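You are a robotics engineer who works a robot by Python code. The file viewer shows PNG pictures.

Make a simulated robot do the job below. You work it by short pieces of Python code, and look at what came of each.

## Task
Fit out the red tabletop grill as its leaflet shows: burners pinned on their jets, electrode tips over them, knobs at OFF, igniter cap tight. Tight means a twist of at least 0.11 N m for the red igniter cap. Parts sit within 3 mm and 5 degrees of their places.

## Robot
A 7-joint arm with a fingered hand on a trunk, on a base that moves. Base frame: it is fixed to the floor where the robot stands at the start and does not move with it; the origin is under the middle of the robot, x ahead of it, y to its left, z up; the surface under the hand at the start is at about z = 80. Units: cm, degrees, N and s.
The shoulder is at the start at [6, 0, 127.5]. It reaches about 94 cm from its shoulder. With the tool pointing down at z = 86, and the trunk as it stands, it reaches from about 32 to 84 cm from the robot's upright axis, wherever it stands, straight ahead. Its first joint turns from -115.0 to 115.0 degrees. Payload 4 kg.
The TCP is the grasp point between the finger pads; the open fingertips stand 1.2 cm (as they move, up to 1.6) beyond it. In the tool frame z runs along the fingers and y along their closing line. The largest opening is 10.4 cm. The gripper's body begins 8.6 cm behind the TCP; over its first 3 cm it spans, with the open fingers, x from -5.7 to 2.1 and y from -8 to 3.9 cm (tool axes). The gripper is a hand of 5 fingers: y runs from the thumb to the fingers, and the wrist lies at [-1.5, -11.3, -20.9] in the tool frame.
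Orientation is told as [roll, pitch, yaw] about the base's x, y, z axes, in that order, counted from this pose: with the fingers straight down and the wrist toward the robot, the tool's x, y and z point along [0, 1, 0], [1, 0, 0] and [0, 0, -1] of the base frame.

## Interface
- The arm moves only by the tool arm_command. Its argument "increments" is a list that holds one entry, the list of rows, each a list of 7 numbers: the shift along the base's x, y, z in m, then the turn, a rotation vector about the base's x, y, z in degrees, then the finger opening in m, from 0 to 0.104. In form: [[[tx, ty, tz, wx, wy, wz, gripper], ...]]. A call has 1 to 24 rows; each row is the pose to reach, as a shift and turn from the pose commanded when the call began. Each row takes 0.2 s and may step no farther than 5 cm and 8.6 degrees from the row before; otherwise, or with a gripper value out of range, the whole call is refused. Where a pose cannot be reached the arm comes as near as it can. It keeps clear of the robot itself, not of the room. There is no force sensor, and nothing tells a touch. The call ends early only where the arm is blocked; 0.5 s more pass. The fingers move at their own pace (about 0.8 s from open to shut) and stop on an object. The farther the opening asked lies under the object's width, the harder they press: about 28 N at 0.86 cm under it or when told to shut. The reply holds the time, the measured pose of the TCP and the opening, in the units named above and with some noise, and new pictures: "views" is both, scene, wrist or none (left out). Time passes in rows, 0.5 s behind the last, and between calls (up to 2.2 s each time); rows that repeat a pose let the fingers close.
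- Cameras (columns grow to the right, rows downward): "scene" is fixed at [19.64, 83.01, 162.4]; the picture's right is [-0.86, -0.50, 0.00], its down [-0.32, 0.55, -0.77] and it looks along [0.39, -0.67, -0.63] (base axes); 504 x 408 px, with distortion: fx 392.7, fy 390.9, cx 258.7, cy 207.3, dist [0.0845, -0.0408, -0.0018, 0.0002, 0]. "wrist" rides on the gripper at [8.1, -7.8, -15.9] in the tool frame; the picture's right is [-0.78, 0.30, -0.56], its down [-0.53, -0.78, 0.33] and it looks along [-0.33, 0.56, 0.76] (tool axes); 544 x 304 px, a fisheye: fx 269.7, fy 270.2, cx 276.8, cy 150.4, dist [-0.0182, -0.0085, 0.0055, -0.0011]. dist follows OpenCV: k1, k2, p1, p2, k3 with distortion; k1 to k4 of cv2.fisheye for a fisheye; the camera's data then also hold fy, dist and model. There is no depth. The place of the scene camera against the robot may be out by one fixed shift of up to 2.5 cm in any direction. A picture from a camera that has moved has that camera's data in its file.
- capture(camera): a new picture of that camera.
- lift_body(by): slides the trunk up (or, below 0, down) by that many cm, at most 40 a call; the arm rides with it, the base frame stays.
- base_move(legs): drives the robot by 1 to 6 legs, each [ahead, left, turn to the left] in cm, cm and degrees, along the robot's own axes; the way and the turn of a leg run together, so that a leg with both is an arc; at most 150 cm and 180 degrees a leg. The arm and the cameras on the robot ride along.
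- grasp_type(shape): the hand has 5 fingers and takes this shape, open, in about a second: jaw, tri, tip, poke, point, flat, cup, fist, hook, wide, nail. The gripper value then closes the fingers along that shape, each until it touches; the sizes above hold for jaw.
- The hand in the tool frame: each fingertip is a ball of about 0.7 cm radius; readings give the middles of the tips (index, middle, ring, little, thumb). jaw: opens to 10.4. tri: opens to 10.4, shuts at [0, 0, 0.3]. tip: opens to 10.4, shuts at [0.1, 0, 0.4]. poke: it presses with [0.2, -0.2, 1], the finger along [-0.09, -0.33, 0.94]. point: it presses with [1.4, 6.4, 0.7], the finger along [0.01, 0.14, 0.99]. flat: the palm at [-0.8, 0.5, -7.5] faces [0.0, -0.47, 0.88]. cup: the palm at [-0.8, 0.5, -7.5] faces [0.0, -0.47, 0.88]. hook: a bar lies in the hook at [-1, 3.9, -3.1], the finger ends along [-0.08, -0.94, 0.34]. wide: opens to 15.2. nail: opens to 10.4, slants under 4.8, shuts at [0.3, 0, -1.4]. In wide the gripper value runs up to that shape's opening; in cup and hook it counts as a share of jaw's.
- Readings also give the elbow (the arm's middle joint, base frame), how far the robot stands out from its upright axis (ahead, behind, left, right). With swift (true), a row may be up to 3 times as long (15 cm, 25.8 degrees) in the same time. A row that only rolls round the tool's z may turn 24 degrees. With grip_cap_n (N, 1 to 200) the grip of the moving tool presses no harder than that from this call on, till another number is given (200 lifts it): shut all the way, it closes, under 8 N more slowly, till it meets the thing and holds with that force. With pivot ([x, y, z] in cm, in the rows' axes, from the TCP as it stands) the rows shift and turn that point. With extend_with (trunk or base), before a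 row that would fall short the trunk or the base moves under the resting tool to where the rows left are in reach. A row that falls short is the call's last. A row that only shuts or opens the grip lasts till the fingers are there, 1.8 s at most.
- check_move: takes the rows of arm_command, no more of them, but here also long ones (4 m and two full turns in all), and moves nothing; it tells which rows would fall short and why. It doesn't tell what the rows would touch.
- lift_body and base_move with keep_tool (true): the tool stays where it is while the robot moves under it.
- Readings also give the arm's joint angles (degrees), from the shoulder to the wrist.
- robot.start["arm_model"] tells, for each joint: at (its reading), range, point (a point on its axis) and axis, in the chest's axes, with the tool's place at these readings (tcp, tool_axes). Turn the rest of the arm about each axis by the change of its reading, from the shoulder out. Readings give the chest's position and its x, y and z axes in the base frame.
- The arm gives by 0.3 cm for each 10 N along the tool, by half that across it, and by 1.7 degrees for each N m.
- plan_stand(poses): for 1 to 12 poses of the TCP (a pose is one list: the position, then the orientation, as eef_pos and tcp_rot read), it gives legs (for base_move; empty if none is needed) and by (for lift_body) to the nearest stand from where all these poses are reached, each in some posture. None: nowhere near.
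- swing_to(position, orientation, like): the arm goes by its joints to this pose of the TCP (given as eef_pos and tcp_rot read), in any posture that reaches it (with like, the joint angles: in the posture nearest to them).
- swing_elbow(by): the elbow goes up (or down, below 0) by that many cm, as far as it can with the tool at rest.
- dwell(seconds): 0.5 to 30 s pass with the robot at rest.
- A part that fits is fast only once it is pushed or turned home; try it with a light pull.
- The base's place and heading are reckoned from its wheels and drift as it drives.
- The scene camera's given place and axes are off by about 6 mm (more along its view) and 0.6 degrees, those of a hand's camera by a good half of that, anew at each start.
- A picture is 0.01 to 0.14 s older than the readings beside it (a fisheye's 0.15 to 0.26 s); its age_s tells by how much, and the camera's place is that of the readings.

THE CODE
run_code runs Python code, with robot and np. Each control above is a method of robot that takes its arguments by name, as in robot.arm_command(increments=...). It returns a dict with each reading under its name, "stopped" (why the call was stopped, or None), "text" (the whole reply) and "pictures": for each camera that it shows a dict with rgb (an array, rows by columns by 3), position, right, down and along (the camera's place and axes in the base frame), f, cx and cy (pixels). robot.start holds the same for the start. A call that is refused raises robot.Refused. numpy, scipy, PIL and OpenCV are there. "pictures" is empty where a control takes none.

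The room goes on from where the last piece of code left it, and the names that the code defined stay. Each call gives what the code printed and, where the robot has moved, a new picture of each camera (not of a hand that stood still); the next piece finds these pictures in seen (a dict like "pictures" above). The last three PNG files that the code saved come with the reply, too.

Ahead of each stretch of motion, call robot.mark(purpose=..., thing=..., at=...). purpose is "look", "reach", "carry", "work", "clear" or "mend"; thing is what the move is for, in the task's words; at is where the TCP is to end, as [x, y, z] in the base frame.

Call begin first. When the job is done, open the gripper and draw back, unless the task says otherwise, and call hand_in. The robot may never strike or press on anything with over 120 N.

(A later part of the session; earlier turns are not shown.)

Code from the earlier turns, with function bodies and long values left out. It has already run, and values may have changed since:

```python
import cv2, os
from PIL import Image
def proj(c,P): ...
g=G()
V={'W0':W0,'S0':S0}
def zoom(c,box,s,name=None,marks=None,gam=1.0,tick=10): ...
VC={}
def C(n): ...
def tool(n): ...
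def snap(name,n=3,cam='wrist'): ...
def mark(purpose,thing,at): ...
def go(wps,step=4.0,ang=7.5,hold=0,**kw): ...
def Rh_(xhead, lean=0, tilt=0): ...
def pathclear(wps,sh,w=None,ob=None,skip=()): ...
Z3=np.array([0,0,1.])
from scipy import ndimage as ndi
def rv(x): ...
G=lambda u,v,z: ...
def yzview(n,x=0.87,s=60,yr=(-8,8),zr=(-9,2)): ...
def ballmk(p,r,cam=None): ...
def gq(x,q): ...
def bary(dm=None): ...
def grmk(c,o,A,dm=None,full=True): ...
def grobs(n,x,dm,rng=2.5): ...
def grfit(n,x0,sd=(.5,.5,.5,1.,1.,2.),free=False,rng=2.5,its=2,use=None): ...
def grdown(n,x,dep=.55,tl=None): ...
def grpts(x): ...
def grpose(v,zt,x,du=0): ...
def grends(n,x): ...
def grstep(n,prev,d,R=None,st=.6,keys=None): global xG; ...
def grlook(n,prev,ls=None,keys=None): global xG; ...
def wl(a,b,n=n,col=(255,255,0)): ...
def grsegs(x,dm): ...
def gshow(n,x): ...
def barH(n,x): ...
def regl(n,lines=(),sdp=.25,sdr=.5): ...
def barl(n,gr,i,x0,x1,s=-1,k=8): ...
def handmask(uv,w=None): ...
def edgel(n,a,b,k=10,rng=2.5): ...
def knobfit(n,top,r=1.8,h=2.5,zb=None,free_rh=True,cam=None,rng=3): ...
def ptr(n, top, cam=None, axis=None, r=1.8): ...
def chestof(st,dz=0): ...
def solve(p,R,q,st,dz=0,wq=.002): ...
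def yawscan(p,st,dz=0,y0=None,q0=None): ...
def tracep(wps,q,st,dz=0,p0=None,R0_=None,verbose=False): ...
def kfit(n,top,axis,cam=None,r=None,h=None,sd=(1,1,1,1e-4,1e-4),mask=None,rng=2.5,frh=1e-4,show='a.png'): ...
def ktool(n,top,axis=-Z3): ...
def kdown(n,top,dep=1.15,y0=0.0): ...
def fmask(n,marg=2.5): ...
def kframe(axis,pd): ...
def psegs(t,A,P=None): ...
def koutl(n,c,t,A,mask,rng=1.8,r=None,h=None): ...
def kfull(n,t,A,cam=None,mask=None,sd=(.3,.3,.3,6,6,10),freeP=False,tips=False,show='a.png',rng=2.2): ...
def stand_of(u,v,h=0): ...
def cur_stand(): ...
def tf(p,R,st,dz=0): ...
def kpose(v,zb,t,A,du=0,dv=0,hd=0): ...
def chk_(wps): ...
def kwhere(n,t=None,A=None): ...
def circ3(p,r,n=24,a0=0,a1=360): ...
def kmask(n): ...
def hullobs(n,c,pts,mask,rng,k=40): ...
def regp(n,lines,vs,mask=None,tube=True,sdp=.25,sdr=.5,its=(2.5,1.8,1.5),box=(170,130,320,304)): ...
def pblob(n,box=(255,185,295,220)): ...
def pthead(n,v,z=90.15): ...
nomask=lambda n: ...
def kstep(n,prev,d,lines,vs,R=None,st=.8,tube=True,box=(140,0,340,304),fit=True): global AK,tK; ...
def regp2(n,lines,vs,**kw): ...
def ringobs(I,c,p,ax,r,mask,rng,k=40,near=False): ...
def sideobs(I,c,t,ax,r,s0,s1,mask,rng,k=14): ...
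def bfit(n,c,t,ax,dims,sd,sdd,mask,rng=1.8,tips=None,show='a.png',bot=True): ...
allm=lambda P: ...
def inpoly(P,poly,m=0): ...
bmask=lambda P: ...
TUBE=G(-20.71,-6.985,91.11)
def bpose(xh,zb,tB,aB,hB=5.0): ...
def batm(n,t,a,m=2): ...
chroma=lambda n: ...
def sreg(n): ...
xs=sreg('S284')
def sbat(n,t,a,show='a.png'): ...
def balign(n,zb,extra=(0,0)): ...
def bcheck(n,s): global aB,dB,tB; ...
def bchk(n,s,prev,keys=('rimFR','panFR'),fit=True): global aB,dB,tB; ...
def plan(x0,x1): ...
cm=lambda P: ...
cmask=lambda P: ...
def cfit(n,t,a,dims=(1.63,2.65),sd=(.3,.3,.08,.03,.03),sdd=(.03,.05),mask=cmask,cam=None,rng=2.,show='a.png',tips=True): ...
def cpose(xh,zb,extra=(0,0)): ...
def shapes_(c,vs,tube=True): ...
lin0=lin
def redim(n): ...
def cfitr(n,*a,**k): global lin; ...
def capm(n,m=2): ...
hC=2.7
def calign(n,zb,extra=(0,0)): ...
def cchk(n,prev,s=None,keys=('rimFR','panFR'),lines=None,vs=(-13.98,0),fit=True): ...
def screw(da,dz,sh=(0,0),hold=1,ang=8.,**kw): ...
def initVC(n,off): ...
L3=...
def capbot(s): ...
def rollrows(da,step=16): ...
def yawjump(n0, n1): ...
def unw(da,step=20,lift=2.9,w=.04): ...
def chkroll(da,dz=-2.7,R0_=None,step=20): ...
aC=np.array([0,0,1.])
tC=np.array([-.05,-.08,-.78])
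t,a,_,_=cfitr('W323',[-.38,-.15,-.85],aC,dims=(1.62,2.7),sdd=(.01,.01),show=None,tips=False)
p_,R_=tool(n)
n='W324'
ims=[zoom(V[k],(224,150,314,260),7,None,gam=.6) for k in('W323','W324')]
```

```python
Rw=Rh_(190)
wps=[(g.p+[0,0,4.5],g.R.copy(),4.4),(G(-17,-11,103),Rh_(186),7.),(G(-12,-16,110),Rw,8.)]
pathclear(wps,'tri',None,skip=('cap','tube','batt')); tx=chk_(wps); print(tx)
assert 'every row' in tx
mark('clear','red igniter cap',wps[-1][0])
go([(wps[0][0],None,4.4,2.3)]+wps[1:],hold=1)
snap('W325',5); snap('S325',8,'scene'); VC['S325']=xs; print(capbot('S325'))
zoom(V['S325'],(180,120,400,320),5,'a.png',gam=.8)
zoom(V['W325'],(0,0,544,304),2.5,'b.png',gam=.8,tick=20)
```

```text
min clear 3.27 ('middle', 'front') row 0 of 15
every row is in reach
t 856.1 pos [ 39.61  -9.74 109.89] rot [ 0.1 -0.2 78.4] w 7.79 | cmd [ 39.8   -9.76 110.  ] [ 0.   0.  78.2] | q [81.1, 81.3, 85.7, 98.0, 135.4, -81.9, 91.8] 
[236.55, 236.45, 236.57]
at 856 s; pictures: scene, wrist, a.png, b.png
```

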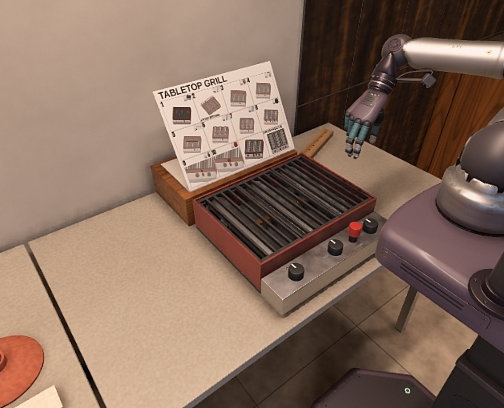

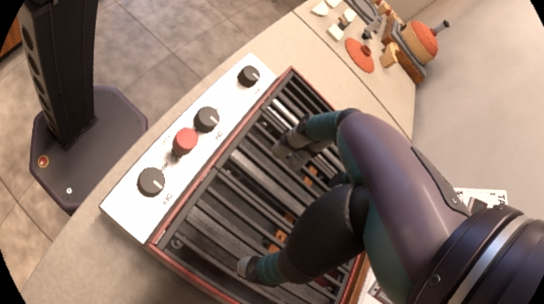

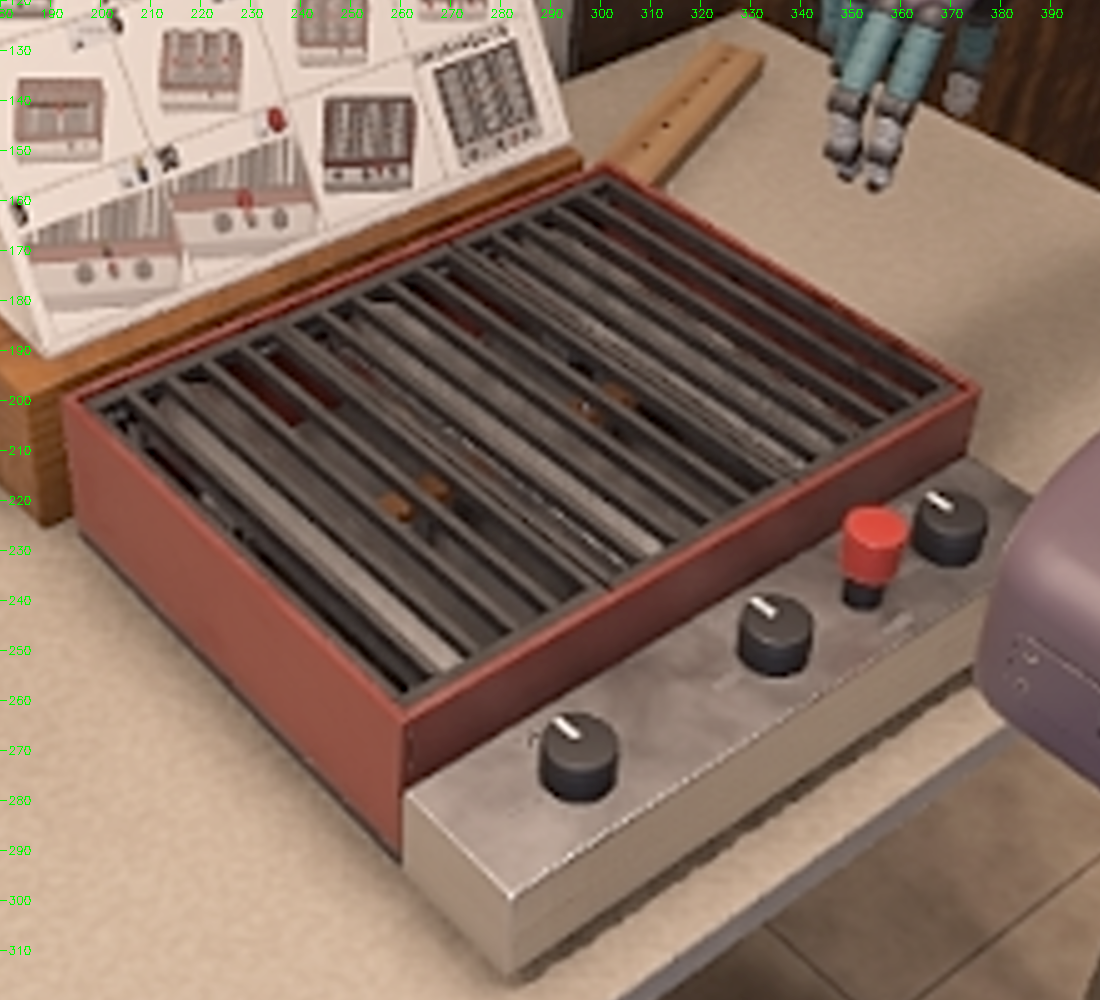

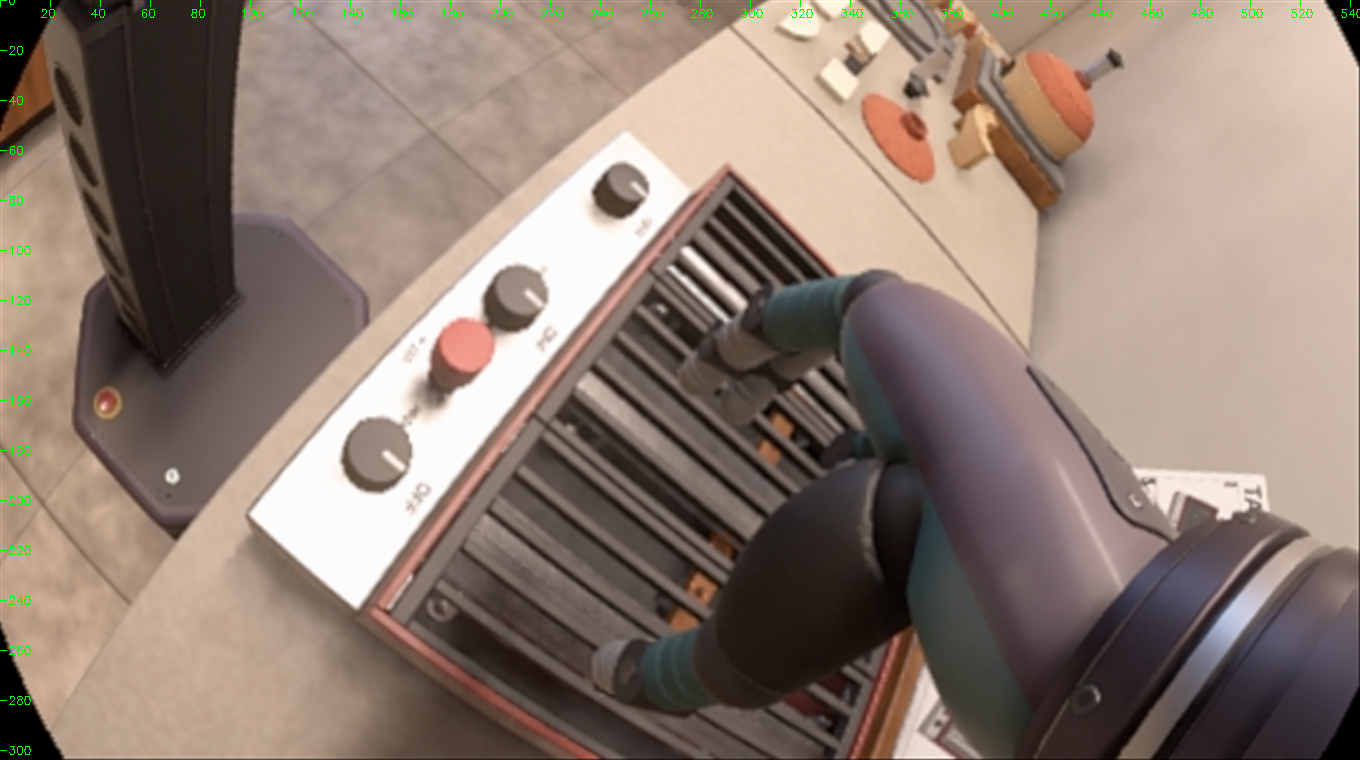

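```python
a=cv2.cvtColor(V['S284']['rgb'].astype(np.uint8),cv2.COLOR_RGB2GRAY); b=cv2.cvtColor(V['S325']['rgb'].astype(np.uint8),cv2.COLOR_RGB2GRAY)
P=np.array([[261,263],[282,299],[293,265],[332,241],[367,220],[194,199],[375,197],[260,221],[300,200],[301,237]],np.float32)
Q,s_,e=cv2.calcOpticalFlowPyrLK(a,b,P,None,winSize=(11,11),maxLevel=1); print('scene shift px',(Q-P).round(2).tolist())
def ptr(n,v):
    c=C(n); us=np.arange(-.6,2.3,.03); vs=np.arange(-.7,.71,.02); UU,VV=np.meshgrid(us,vs,indexing='ij')
    X=np.array([G(-20.67+u_,v+v_,89.98) for u_,v_ in zip(UU.ravel(),VV.ravel())]); p=proj(c,X); I=ndi.map_coordinates(lin0(n).mean(2),[p[:,1],p[:,0]],order=3).reshape(UU.shape)
    k=(us>.5)&(us<1.6); W=np.clip(I[k]-(I[k].max(1,keepdims=True)+np.median(I[k],axis=1,keepdims=True))/2,0,None); cv_=(W*vs).sum(1)/W.sum(1)
    return round(float(np.degrees(np.arctan(np.polyfit(us[k],cv_,1)[0]))),1), round(float(np.degrees(np.arctan2(cv_.mean(),us[k].mean()))),1)
for n,vs_ in (('W324',(13.98,)),('W314',(13.98,)),('W307',(13.98,0,-13.98)),('W320',(-13.98,0)),('W317',(0,))): print(n,[(v,ptr(n,v)) for v in vs_])
n='W324'; cfitr(n,np.r_[TUBE[:2],92.92],-Z3,dims=(1.62,2.7),sd=(.06,.06,.2,.03,.03),sdd=(.01,.01),mask=nomask(n),cam=C(n),tips=False,show='a.png'); print(TUBE)
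for k in ('W300',): zoom(V['W310'],(0,20,230,210),5,'b.png',gam=.8)
```

```text
scene shift px [[0.0, 0.0], [0.009999999776482582, 0.009999999776482582], [0.0, 0.0], [-0.0, 0.0], [0.019999999552965164, 0.0], [-0.019999999552965164, 0.009999999776482582], [1.0800000429153442, -0.6600000262260437], [0.009999999776482582, 0.009999999776482582], [-0.019999999552965164, -0.03999999910593033], [0.009999999776482582, -0.0]]
W324 [(13.98, (1.3, 22.1))]
W314 [(13.98, (3.4, 22.7))]
W307 [(13.98, (0.7, 19.0)), (0, (-0.0, 7.8)), (-13.98, (1.2, -4.3))]
W320 [(-13.98, (0.8, -4.2)), (0, (-0.3, 9.6))]
W317 [(0, (-0.4, -4.5))]
W324 top [35.08  1.87 92.84] axis [ 0.003  0.002 -1.   ] bot [35.09  1.87 90.14] r,h 1.611 2.701 rms 0.77 47
[35.067  1.851 91.11 ]
at 856 s; pictures: a.png, b.png
```

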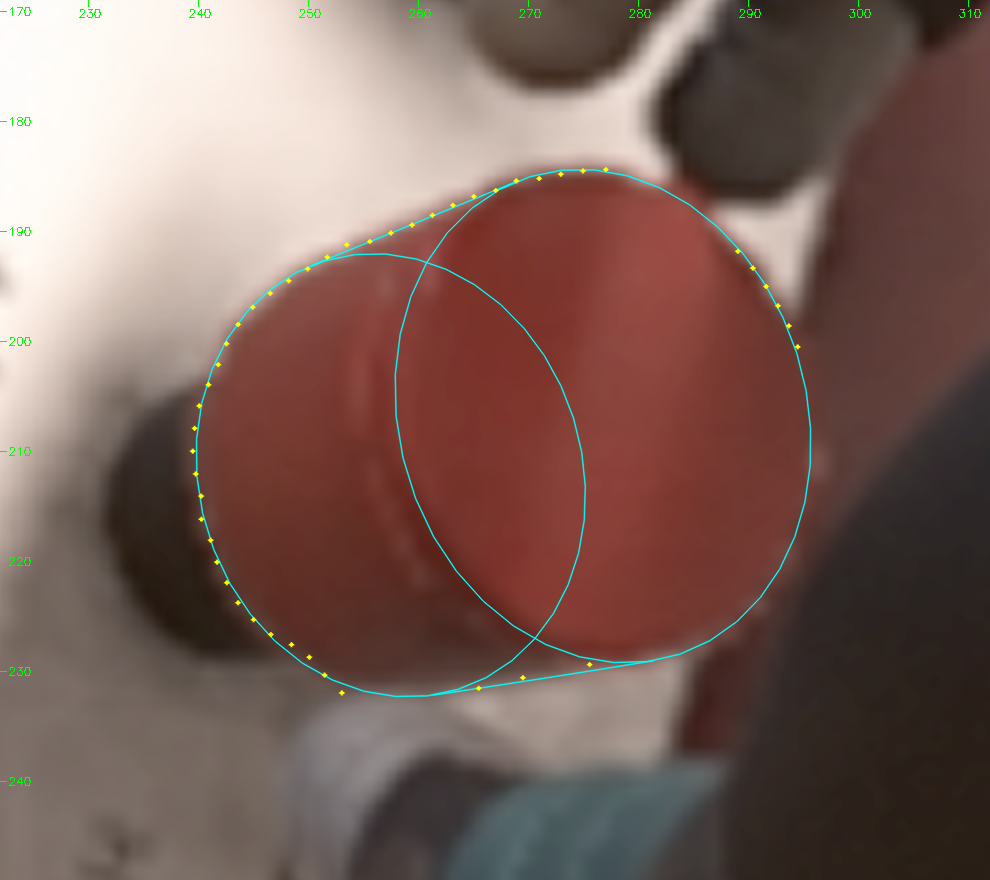

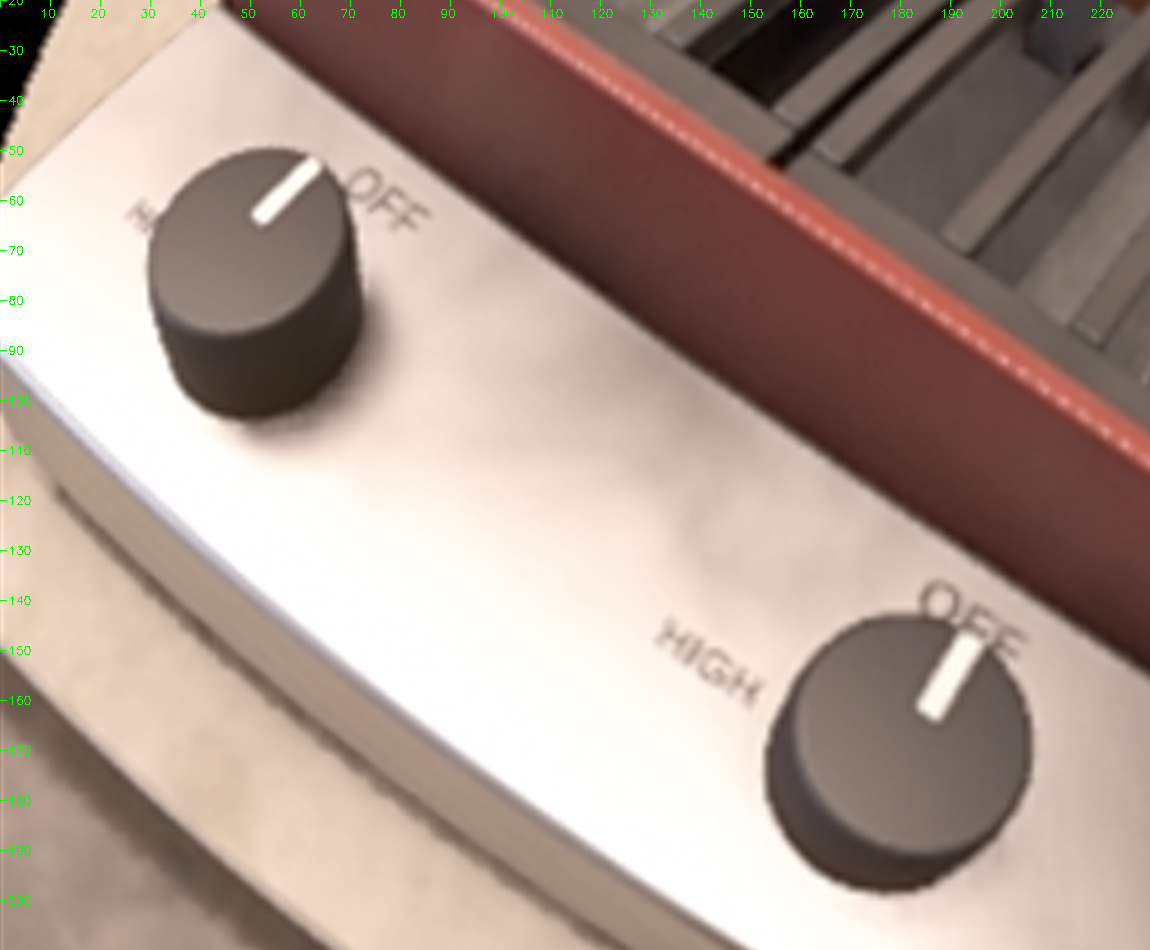

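Request:
hand_in()

```text
Handed in.
```

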